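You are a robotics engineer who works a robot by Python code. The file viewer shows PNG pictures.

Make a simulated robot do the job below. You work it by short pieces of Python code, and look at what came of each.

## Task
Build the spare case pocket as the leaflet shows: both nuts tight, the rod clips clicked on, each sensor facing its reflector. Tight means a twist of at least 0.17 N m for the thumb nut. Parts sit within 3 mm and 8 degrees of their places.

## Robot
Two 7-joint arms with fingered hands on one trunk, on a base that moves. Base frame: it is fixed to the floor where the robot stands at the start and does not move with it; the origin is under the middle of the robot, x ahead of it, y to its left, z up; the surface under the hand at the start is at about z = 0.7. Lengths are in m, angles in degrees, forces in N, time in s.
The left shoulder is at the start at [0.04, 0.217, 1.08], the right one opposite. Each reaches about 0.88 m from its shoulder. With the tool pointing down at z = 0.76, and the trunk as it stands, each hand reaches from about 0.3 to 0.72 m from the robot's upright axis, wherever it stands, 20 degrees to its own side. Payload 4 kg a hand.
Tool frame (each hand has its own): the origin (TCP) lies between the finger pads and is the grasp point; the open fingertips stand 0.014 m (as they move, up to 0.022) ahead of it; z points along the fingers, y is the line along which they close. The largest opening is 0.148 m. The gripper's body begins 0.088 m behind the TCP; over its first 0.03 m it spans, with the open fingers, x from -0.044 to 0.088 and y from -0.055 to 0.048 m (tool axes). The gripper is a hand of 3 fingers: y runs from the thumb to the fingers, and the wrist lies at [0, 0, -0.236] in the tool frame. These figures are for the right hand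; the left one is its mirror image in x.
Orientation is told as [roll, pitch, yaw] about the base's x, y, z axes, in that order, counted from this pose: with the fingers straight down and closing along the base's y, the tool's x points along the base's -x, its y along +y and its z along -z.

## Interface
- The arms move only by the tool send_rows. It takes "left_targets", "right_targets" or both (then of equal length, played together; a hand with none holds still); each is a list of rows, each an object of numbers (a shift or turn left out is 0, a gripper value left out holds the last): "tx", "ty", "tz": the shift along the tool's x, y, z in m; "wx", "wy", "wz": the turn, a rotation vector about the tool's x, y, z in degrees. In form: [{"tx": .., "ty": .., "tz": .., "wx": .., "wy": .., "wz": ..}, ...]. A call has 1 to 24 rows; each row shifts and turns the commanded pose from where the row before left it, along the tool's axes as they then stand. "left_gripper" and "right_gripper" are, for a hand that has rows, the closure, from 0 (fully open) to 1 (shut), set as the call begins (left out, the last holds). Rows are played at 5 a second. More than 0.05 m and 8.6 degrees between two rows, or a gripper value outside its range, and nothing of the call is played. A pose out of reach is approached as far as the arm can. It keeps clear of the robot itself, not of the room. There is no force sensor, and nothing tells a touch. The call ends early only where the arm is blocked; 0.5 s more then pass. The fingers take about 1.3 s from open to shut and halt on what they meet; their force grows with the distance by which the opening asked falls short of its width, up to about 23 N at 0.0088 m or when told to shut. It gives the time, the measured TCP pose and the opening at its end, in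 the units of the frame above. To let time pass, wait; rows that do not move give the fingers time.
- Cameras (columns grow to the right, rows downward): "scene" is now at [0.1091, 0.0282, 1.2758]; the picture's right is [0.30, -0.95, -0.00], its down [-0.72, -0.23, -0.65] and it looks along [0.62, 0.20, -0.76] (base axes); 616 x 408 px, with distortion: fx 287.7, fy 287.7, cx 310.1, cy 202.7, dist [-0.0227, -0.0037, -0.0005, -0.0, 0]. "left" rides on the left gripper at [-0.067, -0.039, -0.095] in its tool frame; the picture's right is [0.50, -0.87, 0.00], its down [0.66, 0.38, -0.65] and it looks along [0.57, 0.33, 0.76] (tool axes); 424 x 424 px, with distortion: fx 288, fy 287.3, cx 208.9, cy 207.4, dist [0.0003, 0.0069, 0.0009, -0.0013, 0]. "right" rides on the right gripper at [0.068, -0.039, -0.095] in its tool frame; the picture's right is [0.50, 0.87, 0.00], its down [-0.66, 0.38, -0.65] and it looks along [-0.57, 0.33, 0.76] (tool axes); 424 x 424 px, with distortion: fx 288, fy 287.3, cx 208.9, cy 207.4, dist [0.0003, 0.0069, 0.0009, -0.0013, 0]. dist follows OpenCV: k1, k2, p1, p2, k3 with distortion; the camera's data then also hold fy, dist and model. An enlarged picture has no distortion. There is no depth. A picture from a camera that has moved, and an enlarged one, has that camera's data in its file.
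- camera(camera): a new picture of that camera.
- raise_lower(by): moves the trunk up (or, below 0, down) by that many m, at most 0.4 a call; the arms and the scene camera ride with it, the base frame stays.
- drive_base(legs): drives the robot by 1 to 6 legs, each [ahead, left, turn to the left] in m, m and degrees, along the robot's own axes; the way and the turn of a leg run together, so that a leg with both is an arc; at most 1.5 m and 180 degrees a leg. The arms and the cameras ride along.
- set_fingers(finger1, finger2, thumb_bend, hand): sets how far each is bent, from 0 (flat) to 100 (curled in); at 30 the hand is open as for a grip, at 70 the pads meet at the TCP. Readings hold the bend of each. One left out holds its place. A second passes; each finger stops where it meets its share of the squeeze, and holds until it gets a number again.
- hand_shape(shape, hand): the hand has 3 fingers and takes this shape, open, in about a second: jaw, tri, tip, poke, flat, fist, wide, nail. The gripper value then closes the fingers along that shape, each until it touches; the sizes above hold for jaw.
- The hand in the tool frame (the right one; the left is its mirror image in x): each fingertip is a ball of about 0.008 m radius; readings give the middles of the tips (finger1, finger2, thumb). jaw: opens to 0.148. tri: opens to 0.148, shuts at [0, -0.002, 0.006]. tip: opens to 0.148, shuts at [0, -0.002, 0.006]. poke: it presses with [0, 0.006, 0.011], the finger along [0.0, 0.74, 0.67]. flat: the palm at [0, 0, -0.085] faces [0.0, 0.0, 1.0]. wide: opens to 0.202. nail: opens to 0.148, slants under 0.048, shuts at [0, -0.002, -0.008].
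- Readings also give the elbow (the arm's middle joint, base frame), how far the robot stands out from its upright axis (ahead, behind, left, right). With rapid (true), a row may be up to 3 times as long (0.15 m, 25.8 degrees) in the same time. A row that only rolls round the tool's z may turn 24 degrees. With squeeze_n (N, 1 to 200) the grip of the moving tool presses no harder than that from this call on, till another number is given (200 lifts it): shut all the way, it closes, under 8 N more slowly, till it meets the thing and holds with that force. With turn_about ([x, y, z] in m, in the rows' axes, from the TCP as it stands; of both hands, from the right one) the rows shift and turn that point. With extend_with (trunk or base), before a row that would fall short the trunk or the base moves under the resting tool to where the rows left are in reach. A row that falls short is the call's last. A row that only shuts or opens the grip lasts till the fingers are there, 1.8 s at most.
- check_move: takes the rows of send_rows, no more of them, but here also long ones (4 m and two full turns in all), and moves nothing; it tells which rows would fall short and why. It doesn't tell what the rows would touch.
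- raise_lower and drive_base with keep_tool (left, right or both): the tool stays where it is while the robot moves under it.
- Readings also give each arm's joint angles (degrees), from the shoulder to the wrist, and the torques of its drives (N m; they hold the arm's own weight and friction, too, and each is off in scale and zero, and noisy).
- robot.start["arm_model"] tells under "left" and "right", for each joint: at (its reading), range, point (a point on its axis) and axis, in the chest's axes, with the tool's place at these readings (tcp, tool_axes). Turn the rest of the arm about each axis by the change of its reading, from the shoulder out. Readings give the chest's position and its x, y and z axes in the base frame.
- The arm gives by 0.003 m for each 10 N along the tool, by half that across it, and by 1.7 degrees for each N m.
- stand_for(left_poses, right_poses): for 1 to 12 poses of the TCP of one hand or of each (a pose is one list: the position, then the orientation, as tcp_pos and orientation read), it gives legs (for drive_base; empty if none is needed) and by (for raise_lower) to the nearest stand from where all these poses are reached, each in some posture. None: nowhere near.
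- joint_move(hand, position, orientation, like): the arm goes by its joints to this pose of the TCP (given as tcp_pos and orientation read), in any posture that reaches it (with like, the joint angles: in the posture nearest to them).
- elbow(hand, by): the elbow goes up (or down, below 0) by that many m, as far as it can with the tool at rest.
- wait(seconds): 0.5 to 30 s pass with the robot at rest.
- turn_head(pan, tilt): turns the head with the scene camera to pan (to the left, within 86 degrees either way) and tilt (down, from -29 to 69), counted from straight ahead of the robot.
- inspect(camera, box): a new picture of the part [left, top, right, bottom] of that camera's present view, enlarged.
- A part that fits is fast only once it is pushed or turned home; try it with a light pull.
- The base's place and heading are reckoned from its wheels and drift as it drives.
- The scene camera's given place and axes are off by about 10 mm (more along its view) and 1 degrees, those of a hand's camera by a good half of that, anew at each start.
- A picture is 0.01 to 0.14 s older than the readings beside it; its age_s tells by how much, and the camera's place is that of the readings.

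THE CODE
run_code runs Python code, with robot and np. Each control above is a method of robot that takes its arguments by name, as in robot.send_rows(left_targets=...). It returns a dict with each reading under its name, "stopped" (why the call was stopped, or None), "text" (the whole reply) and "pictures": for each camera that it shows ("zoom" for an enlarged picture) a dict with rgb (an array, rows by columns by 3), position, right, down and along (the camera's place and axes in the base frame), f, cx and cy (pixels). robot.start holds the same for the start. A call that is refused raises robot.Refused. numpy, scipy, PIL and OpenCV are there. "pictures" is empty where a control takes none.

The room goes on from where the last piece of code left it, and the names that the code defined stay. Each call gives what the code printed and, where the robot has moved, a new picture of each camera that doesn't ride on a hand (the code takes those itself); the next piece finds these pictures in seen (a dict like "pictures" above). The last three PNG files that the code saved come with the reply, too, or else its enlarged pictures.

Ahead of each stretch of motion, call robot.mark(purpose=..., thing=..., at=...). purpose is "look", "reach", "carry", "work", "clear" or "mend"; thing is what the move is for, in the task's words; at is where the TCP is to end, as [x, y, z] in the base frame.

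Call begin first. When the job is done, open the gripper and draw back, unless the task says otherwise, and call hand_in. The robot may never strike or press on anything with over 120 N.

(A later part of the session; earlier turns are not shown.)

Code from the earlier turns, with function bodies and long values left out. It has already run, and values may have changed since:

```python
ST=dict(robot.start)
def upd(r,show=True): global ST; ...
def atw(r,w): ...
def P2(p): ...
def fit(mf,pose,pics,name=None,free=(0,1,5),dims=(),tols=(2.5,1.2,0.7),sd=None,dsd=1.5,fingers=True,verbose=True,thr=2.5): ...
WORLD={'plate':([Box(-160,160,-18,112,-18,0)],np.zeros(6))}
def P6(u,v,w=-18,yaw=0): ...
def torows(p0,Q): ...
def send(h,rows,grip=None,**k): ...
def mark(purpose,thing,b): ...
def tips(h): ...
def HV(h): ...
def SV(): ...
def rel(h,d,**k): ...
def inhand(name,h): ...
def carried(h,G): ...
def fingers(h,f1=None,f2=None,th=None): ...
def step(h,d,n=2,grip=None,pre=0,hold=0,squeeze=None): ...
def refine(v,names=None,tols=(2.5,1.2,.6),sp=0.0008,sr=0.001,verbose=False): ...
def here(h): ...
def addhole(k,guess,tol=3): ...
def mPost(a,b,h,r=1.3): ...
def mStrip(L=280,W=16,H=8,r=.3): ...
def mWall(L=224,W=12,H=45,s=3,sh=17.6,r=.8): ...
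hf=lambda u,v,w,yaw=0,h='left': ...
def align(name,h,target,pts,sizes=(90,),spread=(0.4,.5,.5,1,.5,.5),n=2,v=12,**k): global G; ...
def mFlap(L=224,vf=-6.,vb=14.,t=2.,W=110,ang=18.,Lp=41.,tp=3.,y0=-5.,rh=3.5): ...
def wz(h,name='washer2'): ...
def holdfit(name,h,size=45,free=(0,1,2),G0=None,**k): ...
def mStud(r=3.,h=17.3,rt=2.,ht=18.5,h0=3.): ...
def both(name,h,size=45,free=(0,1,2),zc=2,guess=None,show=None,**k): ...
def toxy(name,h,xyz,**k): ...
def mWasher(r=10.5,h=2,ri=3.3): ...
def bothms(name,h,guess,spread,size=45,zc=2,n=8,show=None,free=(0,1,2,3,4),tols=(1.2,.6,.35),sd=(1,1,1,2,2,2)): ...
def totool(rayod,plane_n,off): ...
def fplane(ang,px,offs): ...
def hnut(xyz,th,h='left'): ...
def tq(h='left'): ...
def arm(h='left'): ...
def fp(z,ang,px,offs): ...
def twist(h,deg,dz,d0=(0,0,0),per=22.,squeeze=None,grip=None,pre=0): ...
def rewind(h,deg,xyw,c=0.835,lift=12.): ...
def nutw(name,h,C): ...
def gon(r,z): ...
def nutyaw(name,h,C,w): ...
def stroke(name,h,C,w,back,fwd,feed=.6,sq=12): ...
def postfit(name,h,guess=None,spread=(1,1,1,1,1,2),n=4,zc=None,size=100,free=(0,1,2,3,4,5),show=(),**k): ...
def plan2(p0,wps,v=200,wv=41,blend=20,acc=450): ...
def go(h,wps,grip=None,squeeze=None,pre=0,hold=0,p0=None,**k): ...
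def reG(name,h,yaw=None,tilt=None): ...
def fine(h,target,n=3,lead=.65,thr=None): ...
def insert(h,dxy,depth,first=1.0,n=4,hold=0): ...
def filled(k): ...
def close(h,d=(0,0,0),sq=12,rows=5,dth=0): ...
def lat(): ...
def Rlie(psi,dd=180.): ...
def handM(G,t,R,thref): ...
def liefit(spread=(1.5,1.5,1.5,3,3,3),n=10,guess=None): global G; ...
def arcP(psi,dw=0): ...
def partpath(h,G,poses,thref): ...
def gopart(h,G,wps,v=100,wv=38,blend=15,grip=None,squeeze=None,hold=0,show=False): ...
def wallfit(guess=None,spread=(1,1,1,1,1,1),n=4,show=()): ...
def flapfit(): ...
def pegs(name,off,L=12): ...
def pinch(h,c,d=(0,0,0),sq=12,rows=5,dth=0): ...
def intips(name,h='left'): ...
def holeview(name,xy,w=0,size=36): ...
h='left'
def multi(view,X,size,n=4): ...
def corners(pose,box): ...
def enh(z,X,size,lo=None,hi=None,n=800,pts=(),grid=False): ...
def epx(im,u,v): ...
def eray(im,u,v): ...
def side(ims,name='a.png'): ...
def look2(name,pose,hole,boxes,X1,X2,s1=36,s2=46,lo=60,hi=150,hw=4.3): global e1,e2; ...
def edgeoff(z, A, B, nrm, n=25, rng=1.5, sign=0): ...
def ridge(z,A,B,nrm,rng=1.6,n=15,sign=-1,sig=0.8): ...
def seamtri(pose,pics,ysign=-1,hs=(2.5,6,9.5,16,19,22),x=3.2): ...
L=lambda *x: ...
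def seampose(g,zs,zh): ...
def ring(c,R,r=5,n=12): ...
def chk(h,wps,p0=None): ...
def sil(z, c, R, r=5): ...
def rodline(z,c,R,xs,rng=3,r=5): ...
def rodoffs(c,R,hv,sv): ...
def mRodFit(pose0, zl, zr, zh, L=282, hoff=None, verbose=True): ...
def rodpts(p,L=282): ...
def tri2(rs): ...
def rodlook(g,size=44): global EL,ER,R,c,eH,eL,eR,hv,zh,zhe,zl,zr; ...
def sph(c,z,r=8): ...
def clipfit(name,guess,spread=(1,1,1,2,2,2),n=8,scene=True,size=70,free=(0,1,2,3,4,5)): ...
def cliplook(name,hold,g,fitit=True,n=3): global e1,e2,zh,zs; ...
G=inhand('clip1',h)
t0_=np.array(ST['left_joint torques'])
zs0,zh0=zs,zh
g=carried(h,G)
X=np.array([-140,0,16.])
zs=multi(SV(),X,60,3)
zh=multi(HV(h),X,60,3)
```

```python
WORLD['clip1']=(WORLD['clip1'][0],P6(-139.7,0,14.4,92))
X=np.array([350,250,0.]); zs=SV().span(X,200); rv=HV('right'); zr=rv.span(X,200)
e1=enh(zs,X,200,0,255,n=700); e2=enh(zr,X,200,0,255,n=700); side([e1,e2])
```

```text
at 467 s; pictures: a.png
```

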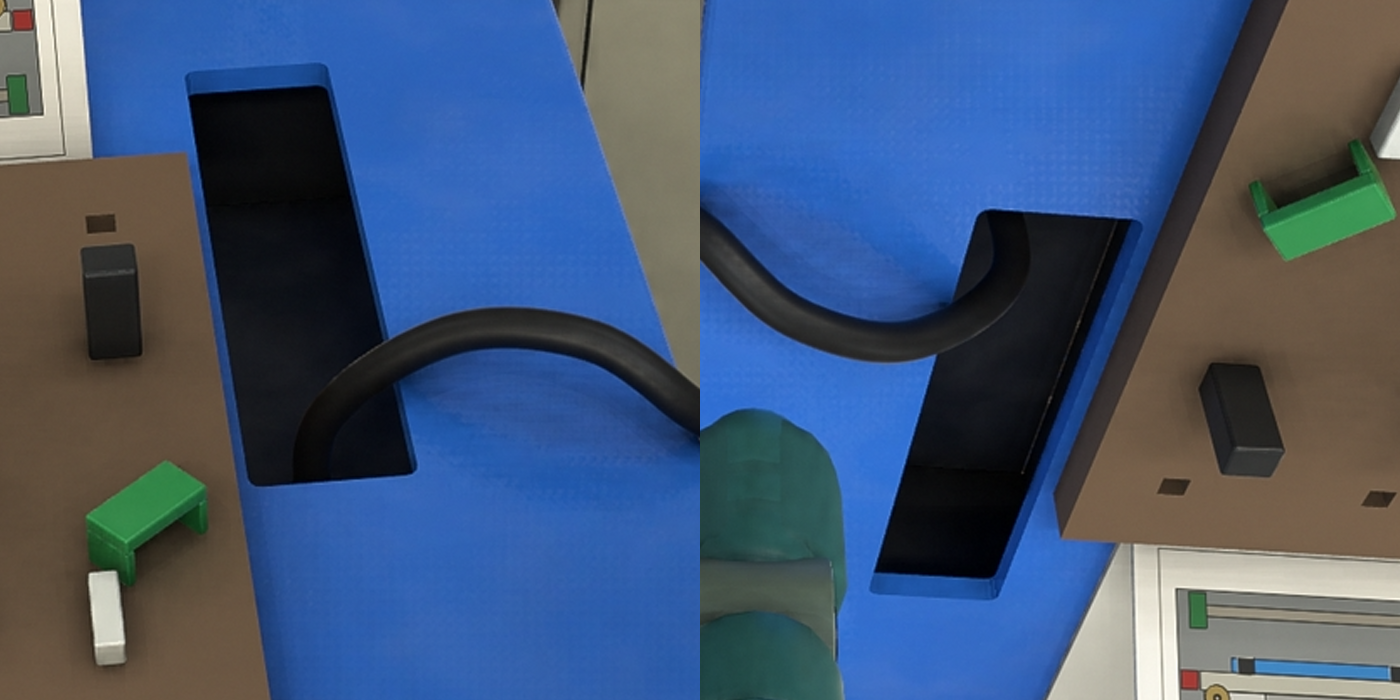

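```python
from scipy.interpolate import splprep,splev
B=np.array([(312,225),(310,270),(280,305),(240,332),(190,342),(140,333),(90,310),(45,270),(10,238)],float)
tck,_=splprep(B.T,s=10); Bs=np.array(splev(np.linspace(0,1,80),tck)).T
for uv in [(312,460),(330,410),(370,370),(430,340),(500,327),(570,338)]:
    r1=eray(e1,*uv); best=min((tri2([r1,eray(e2,*b)]) for b in Bs),key=lambda x:x[1][0]); print(uv,best[0].round(0),best[1])
print([atw(eray(e1,*uv),-18).round(1) for uv in [(187,153),(270,690)]])
side([e1,e2])
```

```text
(312, 460) [344. 284. -71.] [0.41, 0.41]
(330, 410) [350. 289. -56.] [0.13, 0.13]
(370, 370) [363. 294. -44.] [0.0, 0.0]
(430, 340) [383. 305. -44.] [0.0, 0.0]
(500, 327) [397. 266. -10.] [1.22, 1.22]
(570, 338) [413. 246.   1.] [0.0, 0.0]
[array([314.1, 376.2, -18. ]), array([314.6, 137.8, -18. ])]
at 467 s; pictures: a.png
```

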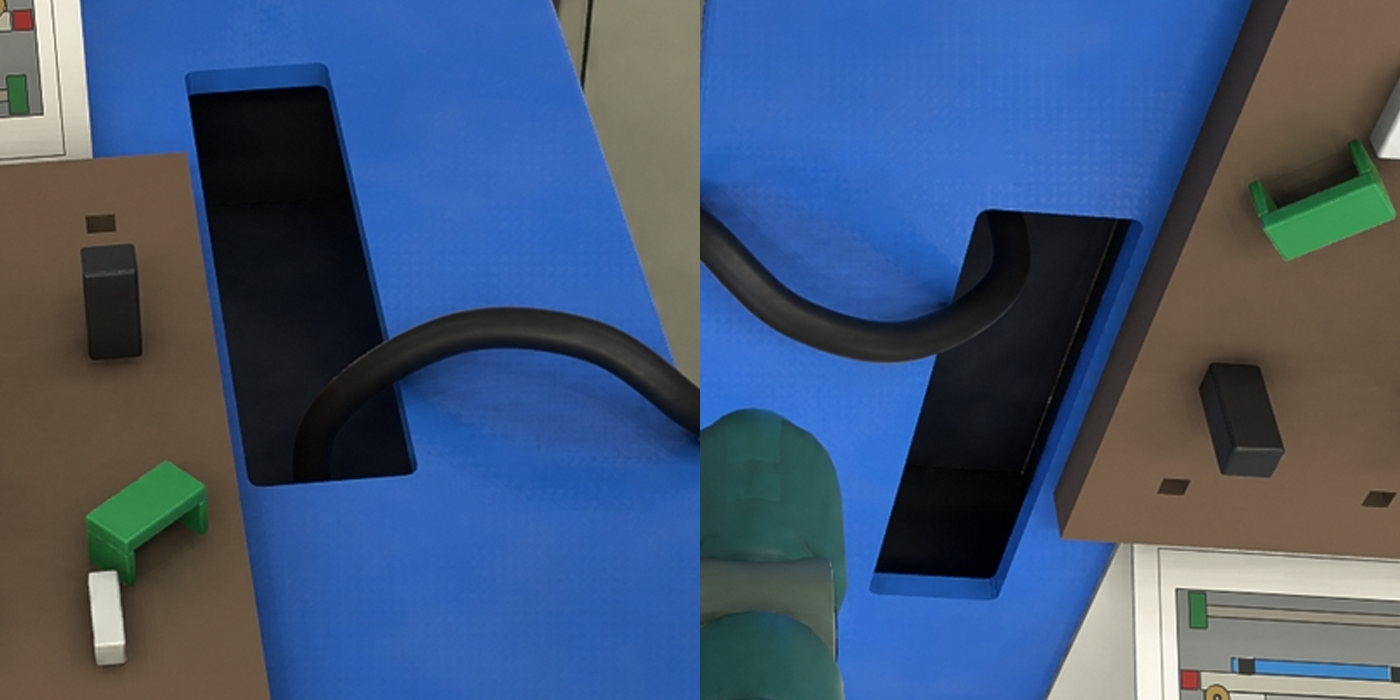

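```python
p=here(h); e=np.array([np.cos(np.radians(40.7)),np.sin(np.radians(40.7))]); c0=np.array([287.6,196.0])+4.6*e
mark('reach','rod clip',(c0[0],c0[1],12))
go(h,[(p[0]+1,p[1]-1,100,0,0,91),(150,75,114,0,0,62),(c0[0]-10,c0[1]-8,70,0,0,43),(c0[0],c0[1],30,0,0,40.7)],v=[130,240,220,110],blend=[30,40,20])
fingers(h,70,70,46)
hv=HV(h); q=WORLD['clip2'][1]; t=np.array([q[0],q[1],-8]); zh=multi(hv,t,80,2); zs=multi(SV(),t,60,2)
for z in (zs,zh): r=fit(WORLD['clip2'][0],q,[z],name='clip2',free=(0,1,5))
r=r[0] if isinstance(r,tuple) else r
pts=corners(r,(-15.4,15.4,-7.7,7.7,0,16))
side([enh(zs,t,70,n=700,pts=pts),enh(zh,t,70,n=700,pts=pts)])
```

```text
left 16 rows, at [291.09 200.54  29.62   0.13  -0.04  40.96] err [ 0.01  1.54 -0.38  0.13 -0.04  0.26] width 44.9 t 470.4 j [93.8, 33.7, -95.2, 79.7, -120.1, 105.7, -12.2] elbow [ 40.  73. 283.] tq [18.98, -0.2, 7.63, 0.04, -0.12, -0.07, 0.02] None
left fingers at [290.69 200.34  29.87   0.18  -0.1   41.01] tips [[-8.6, 4.9, 6.5], [8.2, 3.9, 5.8], [-0.3, -51.9, 5.6]] [69.0, 69.0, 46.0] t 471.3
clip2 pose [287.64 196.1  -18.     0.     0.    40.55]  sd [0.04 0.06 0.25] n 115 med 0.15
clip2 pose [287.46 195.6  -18.     0.     0.    39.48]  sd [0.04 0.04 0.22] n 85 med 0.07
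at 471 s; pictures: scene, a.png
```

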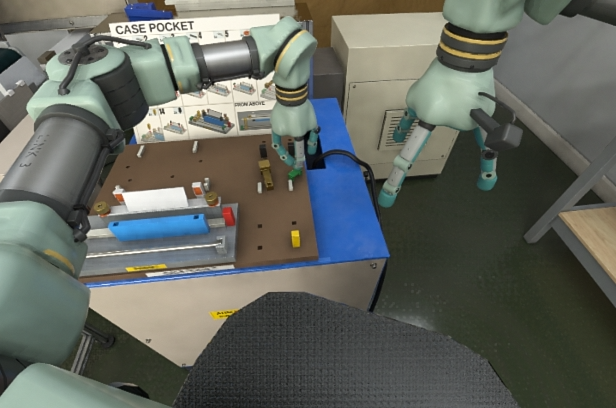

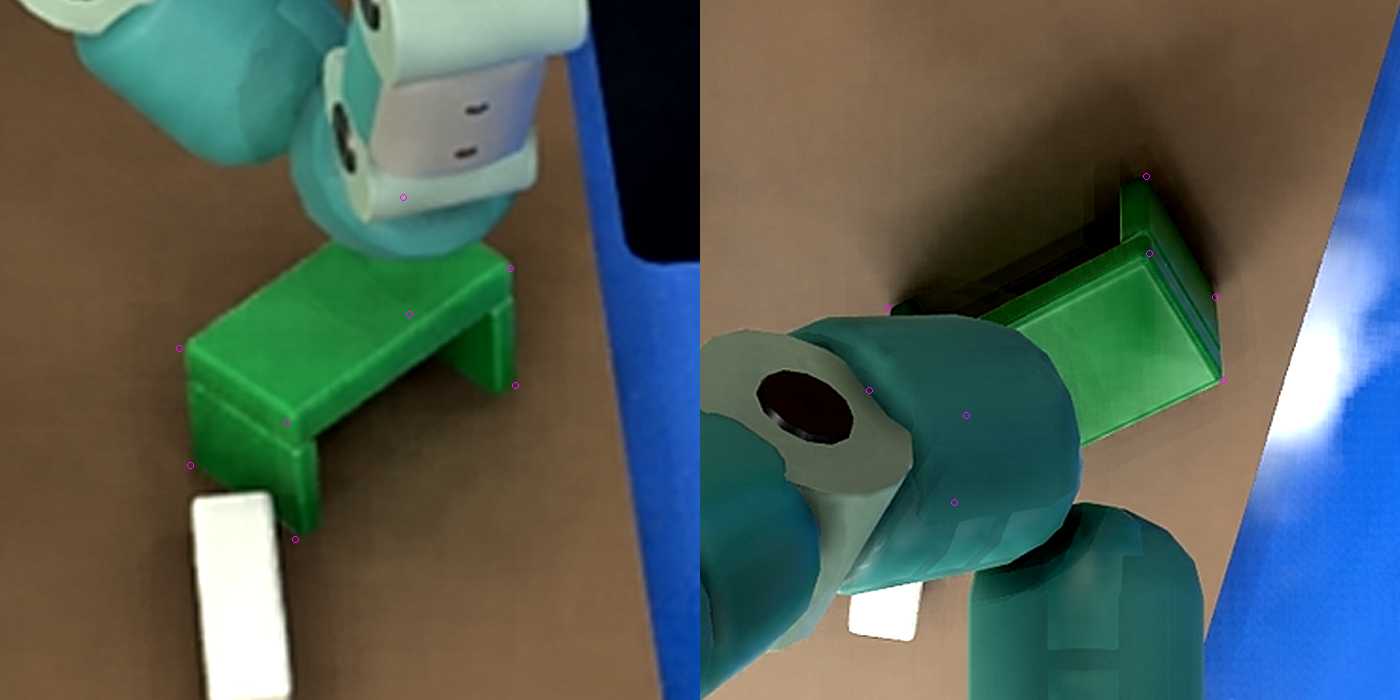

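```python
mark('work','rod clip',(289,219,11))
c0=np.array([287.5,195.7])+4.4*e
go(h,[(c0[0],c0[1],10.8,0,0,40.3)],v=45)
print(tips(h).tolist())
step(h,(-2,20,0),n=4)
print(tips(h).tolist())
q=clipfit('clip2',(285.6,215.5,-18,0,0,40.5),spread=(2,3,0,0,0,4),free=(0,1,5),n=10)
```

```text
left 3 rows, at [290.78 198.63  14.48   0.13  -0.21  40.47] err [-0.05  0.06  3.68  0.13 -0.21  0.17] width 41.5 t 472.5 j [92.0, 33.9, -95.1, 80.1, -120.6, 103.9, -11.5] elbow [ 41.  75. 269.] tq [17.67, -0.93, 5.97, -0.34, 0.01, -0.08, -0.08] None
[[-7.1000000000000005, 4.4, 5.3], [8.200000000000001, 3.9, 5.8], [-0.3, -51.9, 5.6]]
left step [-2. 20.  0.  0.  0.  0.] at [289.38 217.26  12.48  -0.09  -0.23  40.23] moved [-1.4  18.62 -2.   -0.22 -0.03 -0.24] width 41.5 t 473.9
[[-8.7, 4.7, 6.2], [6.6, 4.0, 5.4], [-0.3, -51.9, 5.6]]
scores [382, 251, 248, 247, 217, 217, 211, 206, 200, 179]
clip2 pose [286.85 210.74 -18.     0.     0.    43.07]  sd [0.03 0.06 0.16] n 139 med 0.15
at 474 s; pictures: scene, a.png
```

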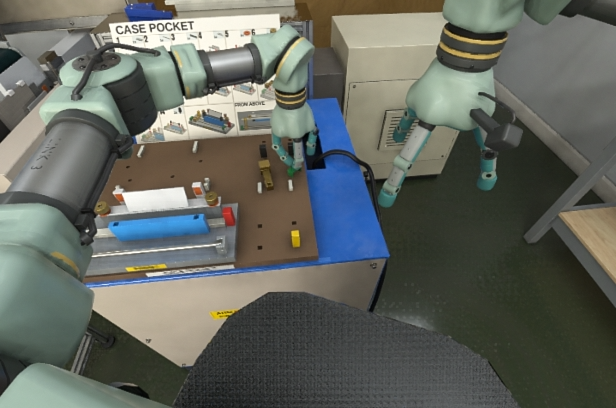

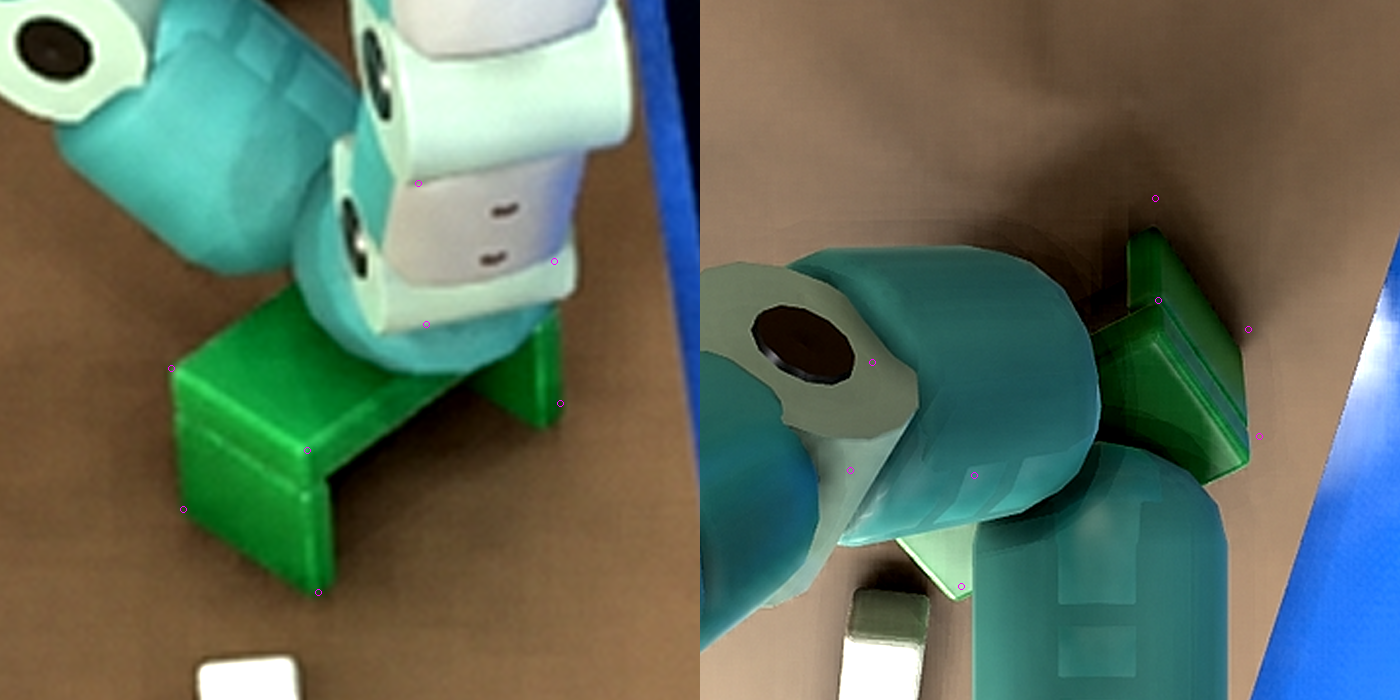

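```python
q=np.array([286.85,210.6,-18,0,0,43.0]); WORLD['clip2']=(WORLD['clip2'][0],q)
e=np.array([np.cos(np.radians(43)),np.sin(np.radians(43))]); c0=q[:2]-21.0*e
mark('reach','rod clip',(c0[0],c0[1],0))
p=here(h); pc=p.copy(); pc[:3]=(288.8,218.6,10.8)
go(h,[(288.3,218,21,0,0,41),(c0[0],c0[1],22,0,0,43),(c0[0],c0[1],12,0,0,43)],v=70,blend=[4,4],p0=pc)
hv=HV(h); t=np.array([q[0],q[1],-8]); zh=multi(hv,t,80,2); zs=multi(SV(),t,60,2)
for z in (zs,zh): r=fit(WORLD['clip2'][0],q,[z],name='clip2',free=(0,1,5))
r=r[0] if isinstance(r,tuple) else r
WORLD['clip2']=(WORLD['clip2'][0],r); intips('clip2')
pts=corners(r,(-15.4,15.4,-7.7,7.7,0,16))
side([enh(zs,t,70,n=700,pts=pts),enh(zh,t,70,n=700,pts=pts)])
```

```text
left 4 rows, at [271.82 194.88  13.59  -0.11   0.21  42.94] err [ 0.33 -1.4   1.59 -0.11  0.21 -0.06] width 41.8 t 475.2 j [92.1, 36.7, -95.4, 83.0, -120.7, 104.2, -9.1] elbow [ 21.  69. 270.] tq [18.32, -0.87, 7.39, -0.23, -0.05, 0.03, 0.01] None
clip2 pose [286.44 209.14 -18.     0.     0.    42.76]  sd [0.1  0.18 1.11] n 44 med 0.04
clip2 pose [286.24 208.75 -18.     0.     0.    44.77]  sd [0.04 0.05 0.25] n 108 med 0.27
tips in part frame [[-24.5, 9.2, 25.4], [-24.9, -6.3, 25.6], [31.9, -1.0, 25.8]]
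at 475 s; pictures: scene, a.png
```

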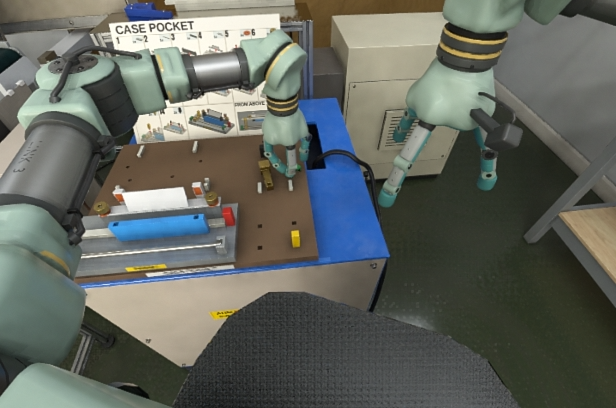

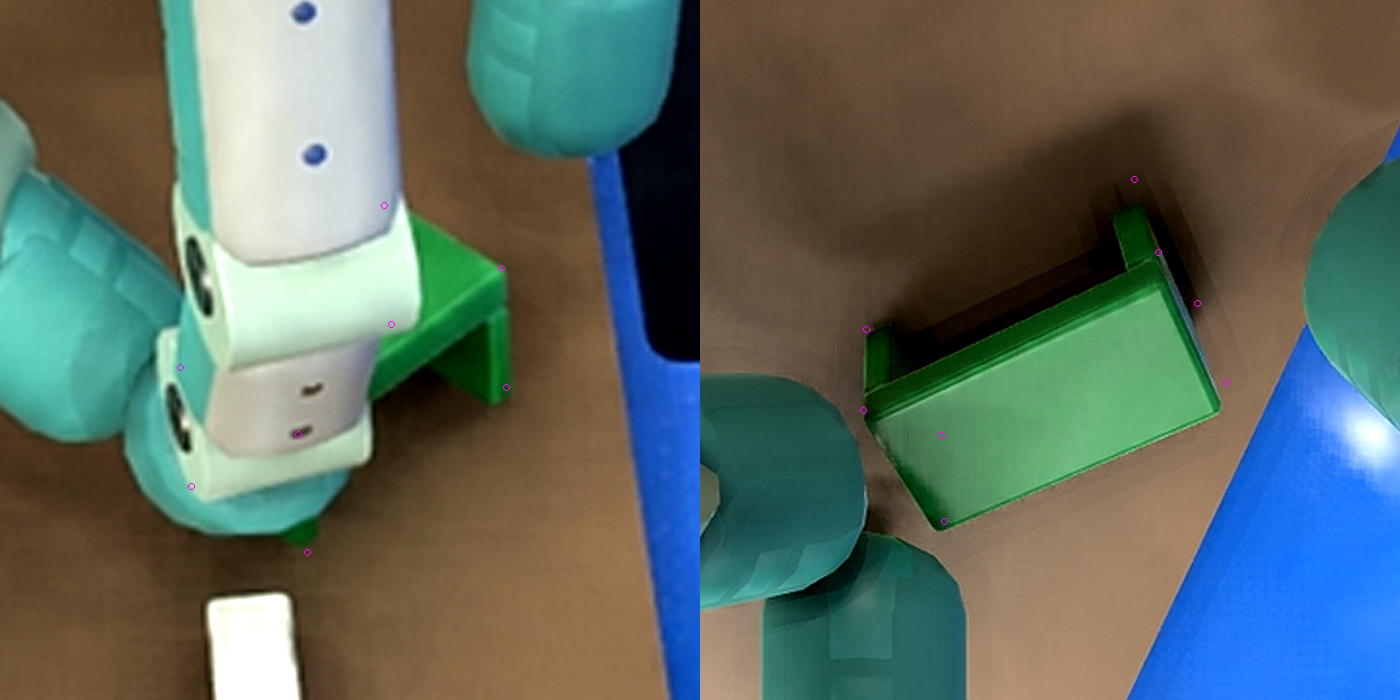

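```python
q=clipfit('clip2',(286.3,207.5,-18,0,0,42),spread=(1,1.5,0,0,0,3),free=(0,1,5),n=12,scene=False); intips('clip2'); print(here(h))
```

```text
scores [617, 616, 616, 613, 613, 589, 586, 585, 581, 579, 579, 576]
clip2 pose [286.73 206.88 -18.     0.     0.    41.22]  sd [0.03 0.03 0.17] n 135 med 0.09
tips in part frame [[-24.1, 9.4, 25.4], [-23.6, -6.1, 25.6], [32.7, 2.7, 25.8]]
[271.8187 194.8796  13.5876  -0.1115   0.2106  42.9436]
at 475 s; pictures: a.png
```

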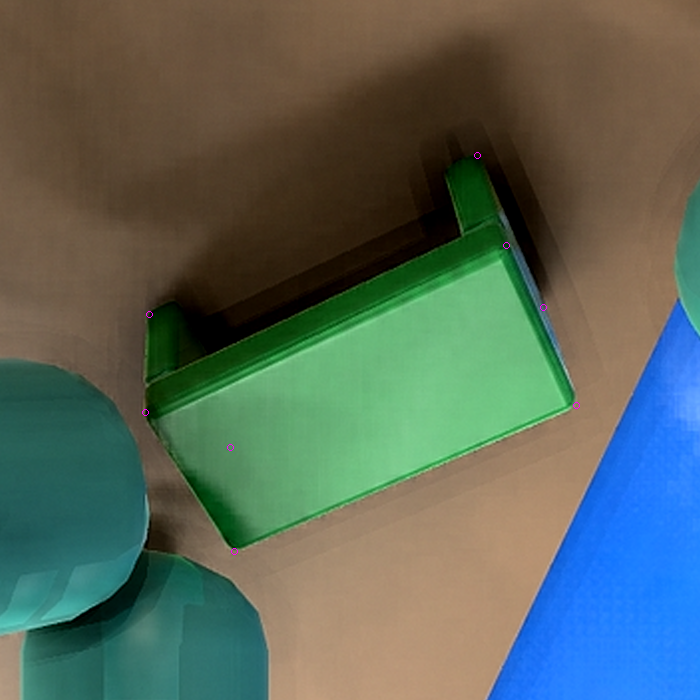

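```python
p=here(h)
send(h,torows(p,np.array([p+[0.68,-1.5,-2,0,0,-1.7],p+[0.68,-1.5,-7,0,0,-1.7],p+[0.68,-1.5,-12.4,0,0,-1.7]])))
print(here(h))
q=clipfit('clip2',(286.7,207.5,-18,0,0,41.2),spread=(1,1.5,0,0,0,2),free=(0,1,5),n=10,scene=False); intips('clip2')
```

```text
[271.6892 194.4789   1.0881  -0.2402   0.1913  41.4156]
scores [530, 530, 530, 528, 527, 526, 526, 524, 519, 515]
clip2 pose [285.94 207.67 -18.     0.     0.    40.71]  sd [0.03 0.03 0.18] n 126 med 0.13
tips in part frame [[-24.2, 7.9, 12.9], [-23.8, -8.1, 13.4], [32.5, 0.2, 13.2]]
at 476 s; pictures: scene, a.png
```

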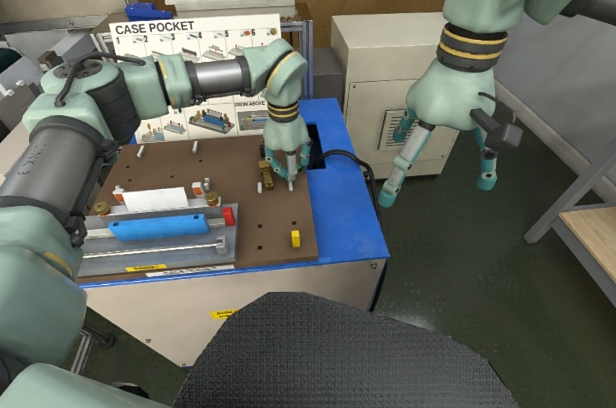

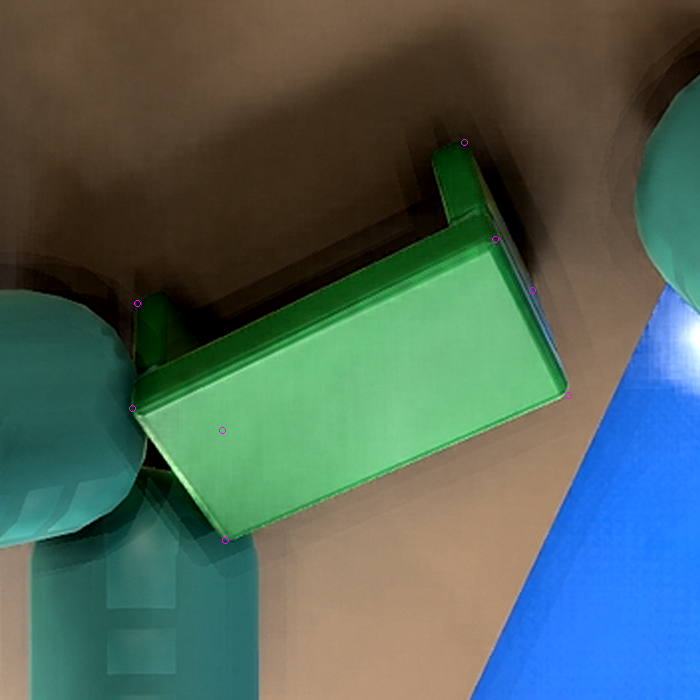

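```python
step(h,(0,0,-1.1),n=1)
fingers(h,70,70,70)
upd(robot.wait(seconds=0.6)); print(tips(h).tolist(),ST['left_bend'])
q=clipfit('clip2',(281.5,204,-17.5,0,0,41),spread=(1,1,1,2,2,2),n=14); intips('clip2')
```

```text
left step [ 0.   0.  -1.1  0.   0.   0. ] at [271.67 194.42   1.07  -0.22   0.19  41.42] moved [-0.02 -0.06 -0.02  0.02 -0.    0.01] width 41.8 t 476.5
left fingers at [273.37 195.49   0.81   0.1   -0.07  41.46] tips [[-7.2, 5.8, 6.0], [6.7, 5.4, 6.4], [-0.9, -35.4, 12.0]] [69.0, 69.0, 62.0] t 477.9
[[-7.1000000000000005, 3.6, 6.5], [6.8999999999999995, 3.4, 7.2], [0.7, -37.6, 12.7]] [70.0, 70.0, 62.0]
scores [391, 389, 383, 378, 377, 365, 341, 337, 327, 296, 264, 249, 249, 217]
clip2 pose [279.85 210.64  -9.82   5.4    6.91  41.96]  sd [0.11 0.19 0.18 0.44 0.37 0.35] n 111 med 0.13
tips in part frame [[-20.7, 1.7, 5.7], [-20.6, -12.3, 7.1], [20.6, -7.1, 1.9]]
at 478 s; pictures: scene, a.png
```

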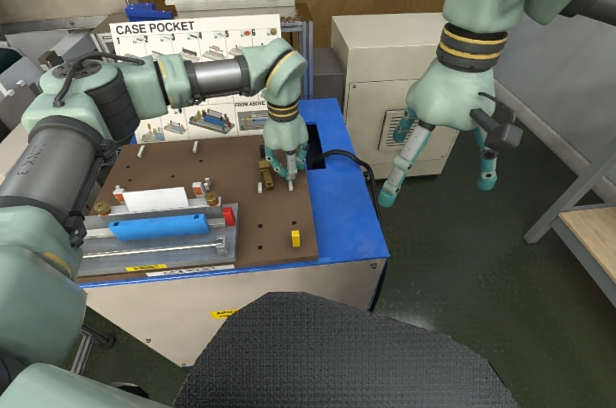

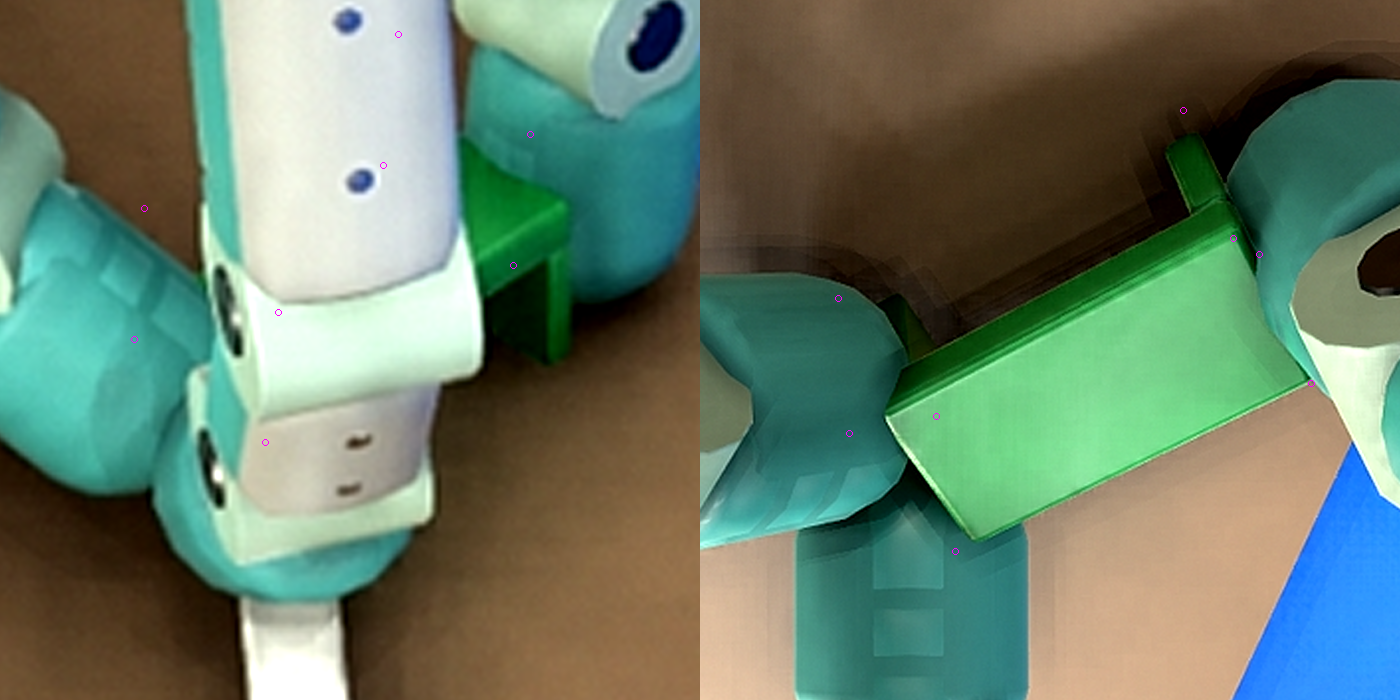

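```python
print(here(h))
q=clipfit('clip2',(286.1,206.8,-18,0,0,41.4),spread=(.7,.7,.7,1.5,1.5,1.5),n=14,scene=False); intips('clip2')
```

```text
[271.4749 194.5734   3.0813   0.1114  -0.0521  41.5417]
scores [412, 410, 397, 395, 392, 388, 388, 387, 385, 367, 367, 366, 365, 357]
clip2 pose [280.64 212.68  -8.49   3.19  10.55  39.14]  sd [0.11 0.22 0.24 0.4  0.36 0.34] n 97 med 0.07
tips in part frame [[-22.8, -0.7, 2.8], [-22.1, -14.6, 4.4], [19.0, -7.3, 2.2]]
at 478 s; pictures: a.png
```

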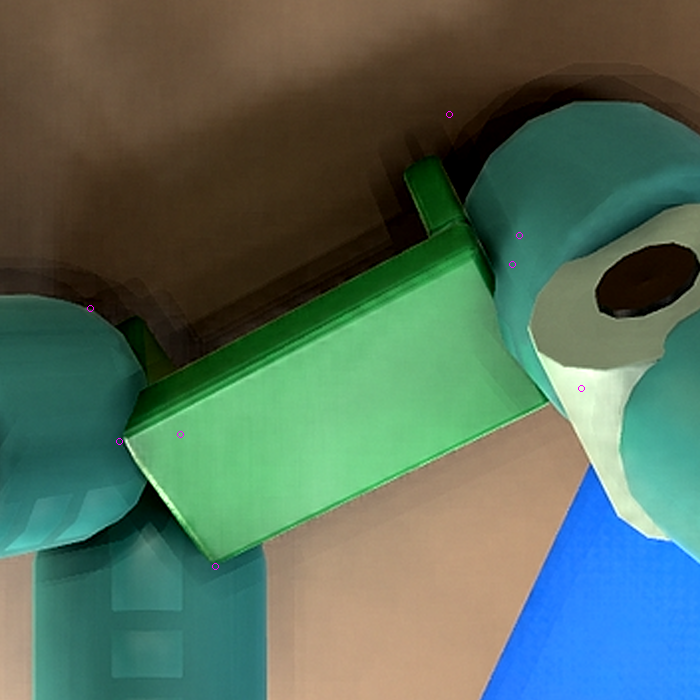

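```python
t=np.array([284,205,-8.]); zh=multi(HV(h),t,60,3); zs=multi(SV(),t,60,3)
e2=enh(zh,t,50,n=750); e1=enh(zs,t+[4,4,0],50,n=750); side([e1,e2])
```

```text
at 478 s; pictures: a.png
```

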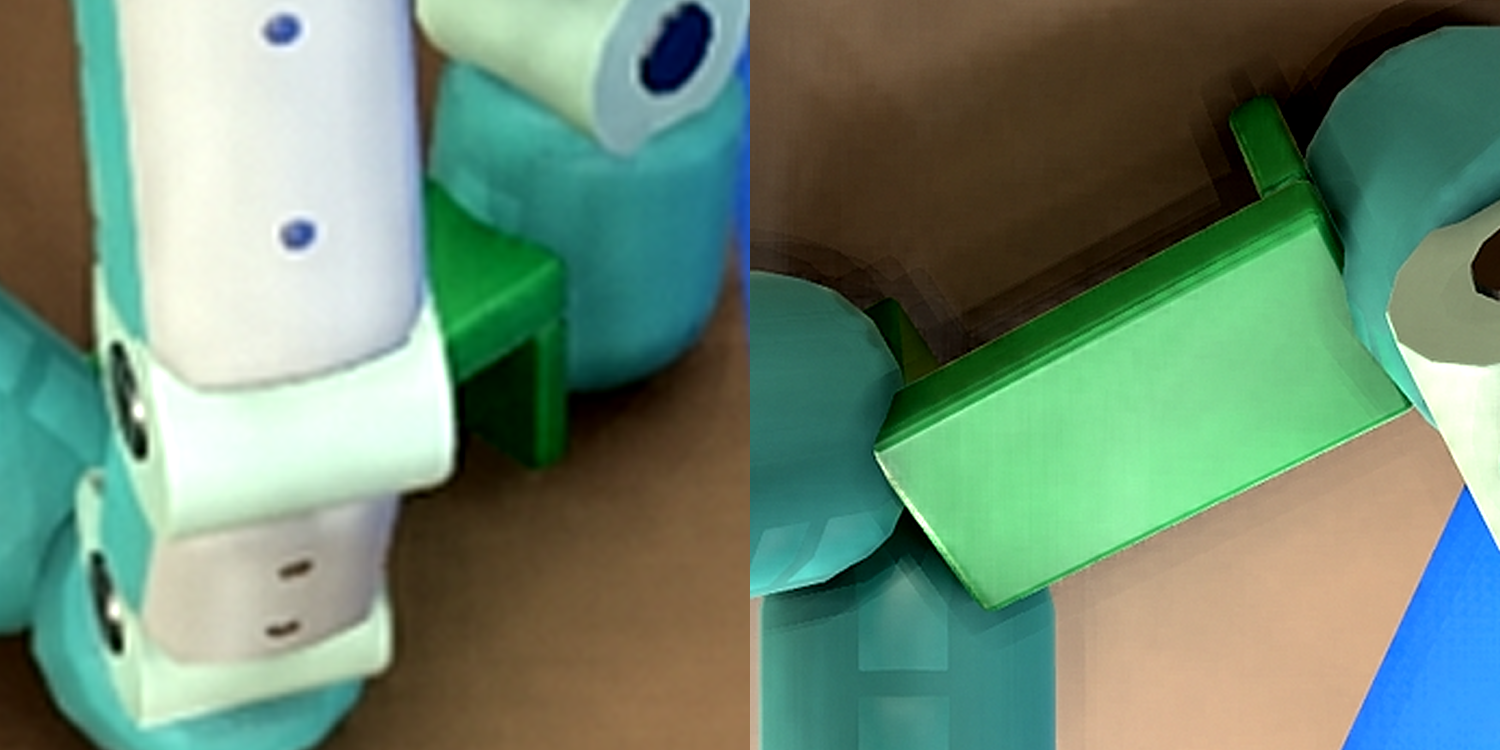

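```python
import scipy.optimize as so
def pnp(obs,p0,free=(0,1,2,3,4,5),shift=None):
    # obs: (enh image, (u,v), part point); shift: image whose camera may be offset
    p0=np.array(p0,float); fr=list(free)
    def res(x):
        p=p0.copy(); p[fr]=x[:len(fr)]; t,R=P2(p); r=[]
        for im,uv,X in obs:
            o,d=eray(im,*uv); d=d/np.linalg.norm(d); P=t+R@np.array(X,float)
            if shift is not None and im is shift: P=P+x[-3:]
            r+=list((P-o)-d*((P-o)@d))
        if shift is not None: r+=list(x[-3:]*np.array([.15,.1,.2]))
        return r
    x0=np.r_[p0[fr],np.zeros(3)] if shift is not None else p0[fr]
    s=so.least_squares(res,x0); p=p0.copy(); p[fr]=s.x[:len(fr)]
    print('pnp',p.round(2),'res',np.linalg.norm(np.array(s.fun[:3*len(obs)]).reshape(-1,3),axis=1).round(2), s.x[-3:].round(2) if shift is not None else '')
    return p
a,b=15.15,7.45
obs=[(e2,(124,452),(-a,b,15.75)),(e2,(238,610),(-a,-b,15.75)),(e2,(566,214),(a,b,15.75)),(e2,(480,112),(12.55,b,.25)),(e2,(520,94),(a,b,.25)),(e2,(143,297),(-12.55,b,.25))]
q=pnp(obs,(286,207,-18,0,0,41))
q=pnp(obs+[(e1,(563,260),(a,-b,15.75)),(e1,(565,450),(a,-b,.25)),(e1,(541,468),(12.55,-b,.25))],(286,207,-18,0,0,41),shift=e1)
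WORLD['clip2']=(WORLD['clip2'][0],q); intips('clip2')
pts=corners(q,(-15.4,15.4,-7.7,7.7,0,16)); side([enh(zs,t+[4,4,0],50,n=750,pts=pts),enh(zh,t,50,n=750,pts=pts)])
```

```text
pnp [282.97 206.76 -15.39  -0.22   3.8   42.09] res [0.3  0.27 0.22 0.1  0.14 0.2 ] 
pnp [283.15 206.59 -15.29  -1.51   2.75  42.27] res [0.41 0.18 0.26 0.23 0.08 0.39 0.58 0.29 0.34] [ 1.06 -1.89 -0.12]
tips in part frame [[-20.8, 6.3, 10.7], [-20.8, -7.8, 10.2], [20.6, -2.1, 6.9]]
at 478 s; pictures: a.png
```

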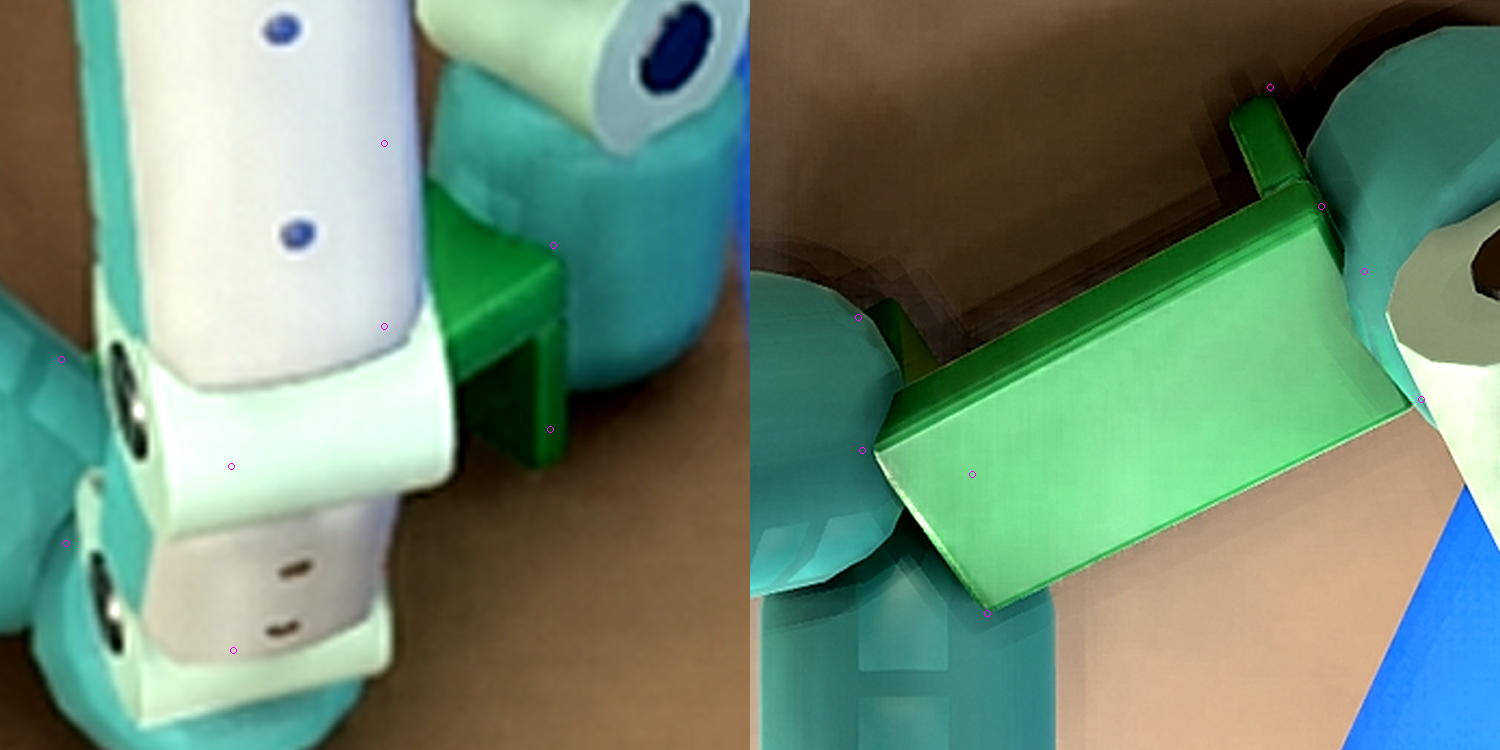

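```python
G=inhand('clip2',h)
mark('carry','rod clip',(140,-17,33))
W=[(283,206,25,0,1,43),(265,175,66,0,0,50),(158,18,70,0,0,85),(140,0,41,0,0,90)]
gopart(h,G,W,v=[90,170,200,100],blend=[14,25,22])
g=carried(h,G); print(g,tips(h).tolist())
q=clipfit('clip2',g,spread=(1,1,1,2,2,2),n=14); intips('clip2')
```

```text
left 11 rows, at [141.56 -17.56  56.46   2.93  -0.46  89.14] err [ 0.75  0.11 -2.01 -0.23  0.22 -0.13] width 28.0 t 481.1 j [90.7, 62.8, -82.2, 143.8, -125.2, 116.8, 65.6] elbow [-134.   13.  267.] tq [10.4, -0.5, 5.97, -0.87, -0.01, 0.06, -0.06] None
[140.7196   0.0415  38.9244  -0.2292   0.2282  89.873 ] [[-6.8, 2.6, 6.1000000000000005], [7.3, 2.7, 6.5], [0.7, -37.6, 12.7]]
scores [398, 396, 391, 298, 288, 288, 287, 287, 284, 282, 274, 273, 264, 262]
clip2 pose [140.91   0.31  38.81  -2.64   0.61  88.86]  sd [0.14 0.08 0.07 0.3  0.51 0.27] n 100 med 0.06
tips in part frame [[-20.7, 5.8, 10.4], [-20.7, -8.3, 10.2], [20.0, -1.5, 7.8]]
at 481 s; pictures: scene, a.png
```

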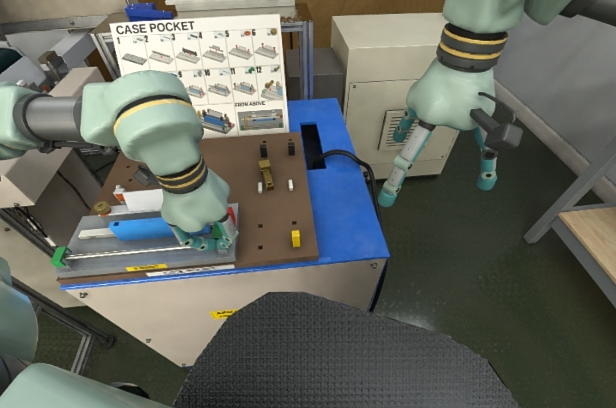

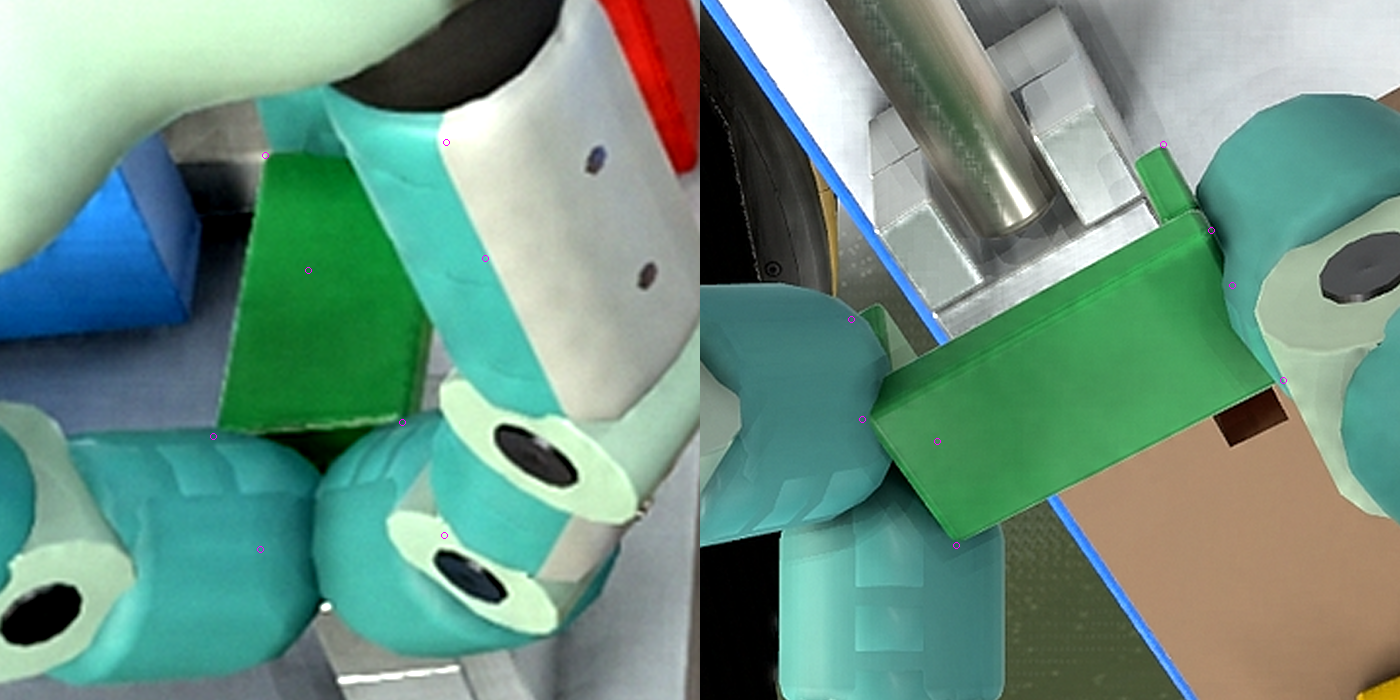

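```python
q,rH=cliplook('clip2','holder2',q)
for z in (zs,zh): fit(WORLD['holder2'][0],P6(140,0,0,0),[z],name='holder2',free=(0,1,5))
```

```text
holder2 pose [140.58  -0.17   0.     0.     0.    -0.65]  sd [0.03 0.02 0.14] n 220 med 0.18
clip2 pose [141.83   0.53  38.74  -1.4   -3.63  90.13]  sd [0.23 0.08 0.07 0.38 0.95 0.29] n 85 med 0.17
holder2 pose [140.42   0.66   0.     0.     0.    -1.49]  sd [0.14 0.08 0.64] n 52 med 0.09
holder2 pose [140.59  -0.29   0.     0.     0.    -1.21]  sd [0.03 0.02 0.18] n 165 med 0.18
at 481 s; pictures: a.png
```

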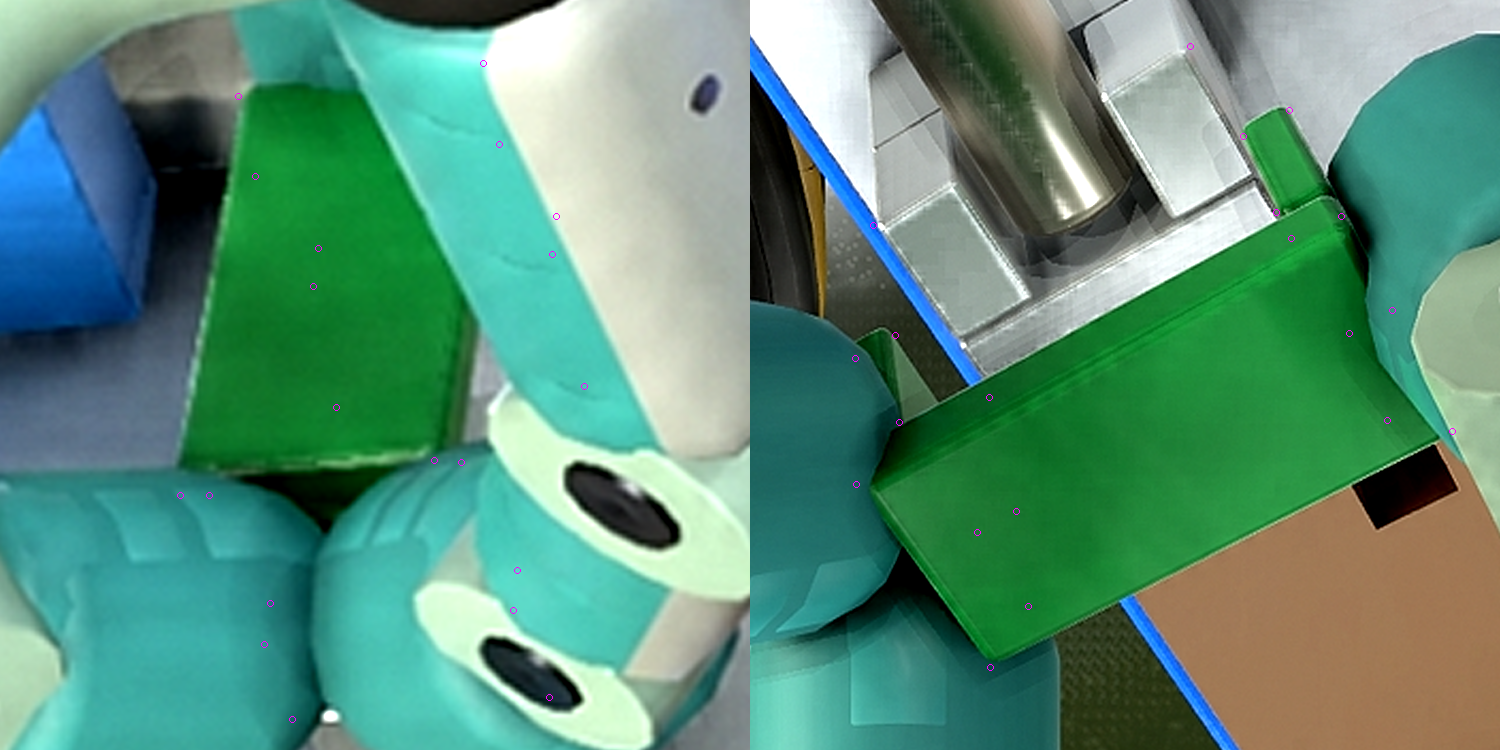

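```python
oh=[(e2,(133,229),(-7.75,-11.75,25.75)),(e2,(437,50),(-7.75,11.75,25.75)),(e2,(214,347),(3.2,-11.8,25.8)),(e2,(505,183),(3.2,11.8,25.8)),(e2,(203,188),(-7.75,-5.7,25.75)),(e2,(355,97),(-7.75,5.7,25.75)),(e2,(120,72),(-7.75,-11.75,.25))]
qh=pnp(oh,(140,0,0,0,0,0),free=(0,1,5)); qh=pnp(oh,(140,0,0,0,0,0),free=(0,1,2,5))
oc=[(e2,(122,490),(-a,b,15.75)),(e2,(240,660),(-a,-b,15.75)),(e2,(590,222),(a,b,15.75)),(e2,(493,126),(12.55,b,.25)),(e2,(535,106),(a,b,.25)),(e2,(136,326),(-12.55,b,.25)),(e2,(584,198),(a,b,11.6))]
os_=[(e1,(183,467),(-a,b,15.75)),(e1,(447,452),(-a,-b,15.75)),(e1,(249,88),(a,b,15.75))]
q1=pnp(oc,(141,0,39,0,0,90)); q2=pnp(oc+os_,(141,0,39,0,0,90),shift=e1); q3=pnp(oc+os_,(141,0,39,0,0,90))
print(zh['view'].d, here(h))
pts=corners(q2,(-15.4,15.4,-7.7,7.7,0,16))+corners(q2,(-12.35,12.35,-7.7,7.7,0,11.6))+corners(qh,(-8,8,-12,12,26,26))
X=np.array([140.9,0.3,44.8]); side([enh(zs,X,46,n=750,pts=pts),enh(zh,X,46,n=750,pts=pts)])
```

```text
pnp [140.66  -0.15   0.     0.     0.     0.29] res [0.25 0.05 0.21 0.3  0.3  0.06 0.32] 
pnp [140.86  -0.23  -0.44   0.     0.     0.26] res [0.22 0.08 0.2  0.25 0.32 0.08 0.35] 
pnp [140.51   0.58  38.82  -1.93   1.61  89.37] res [0.33 0.32 0.52 0.13 0.07 0.27 0.4 ] 
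pnp [140.52   0.55  38.78  -2.19   1.72  89.51] res [0.26 0.35 0.49 0.07 0.15 0.34 0.44 0.36 0.43 0.34] [0.23 0.62 0.01]
pnp [140.44   0.6   38.92  -2.68   2.4   89.5 ] res [0.2  0.5  0.7  0.07 0.16 0.42 0.35 0.41 0.71 0.04] 
[ 0.0001  0.0005 -0.0009  0.0003  0.0001 -0.0002] [141.5604 -17.5606  56.4609   2.933   -0.4634  89.1418]
at 481 s; pictures: a.png
```

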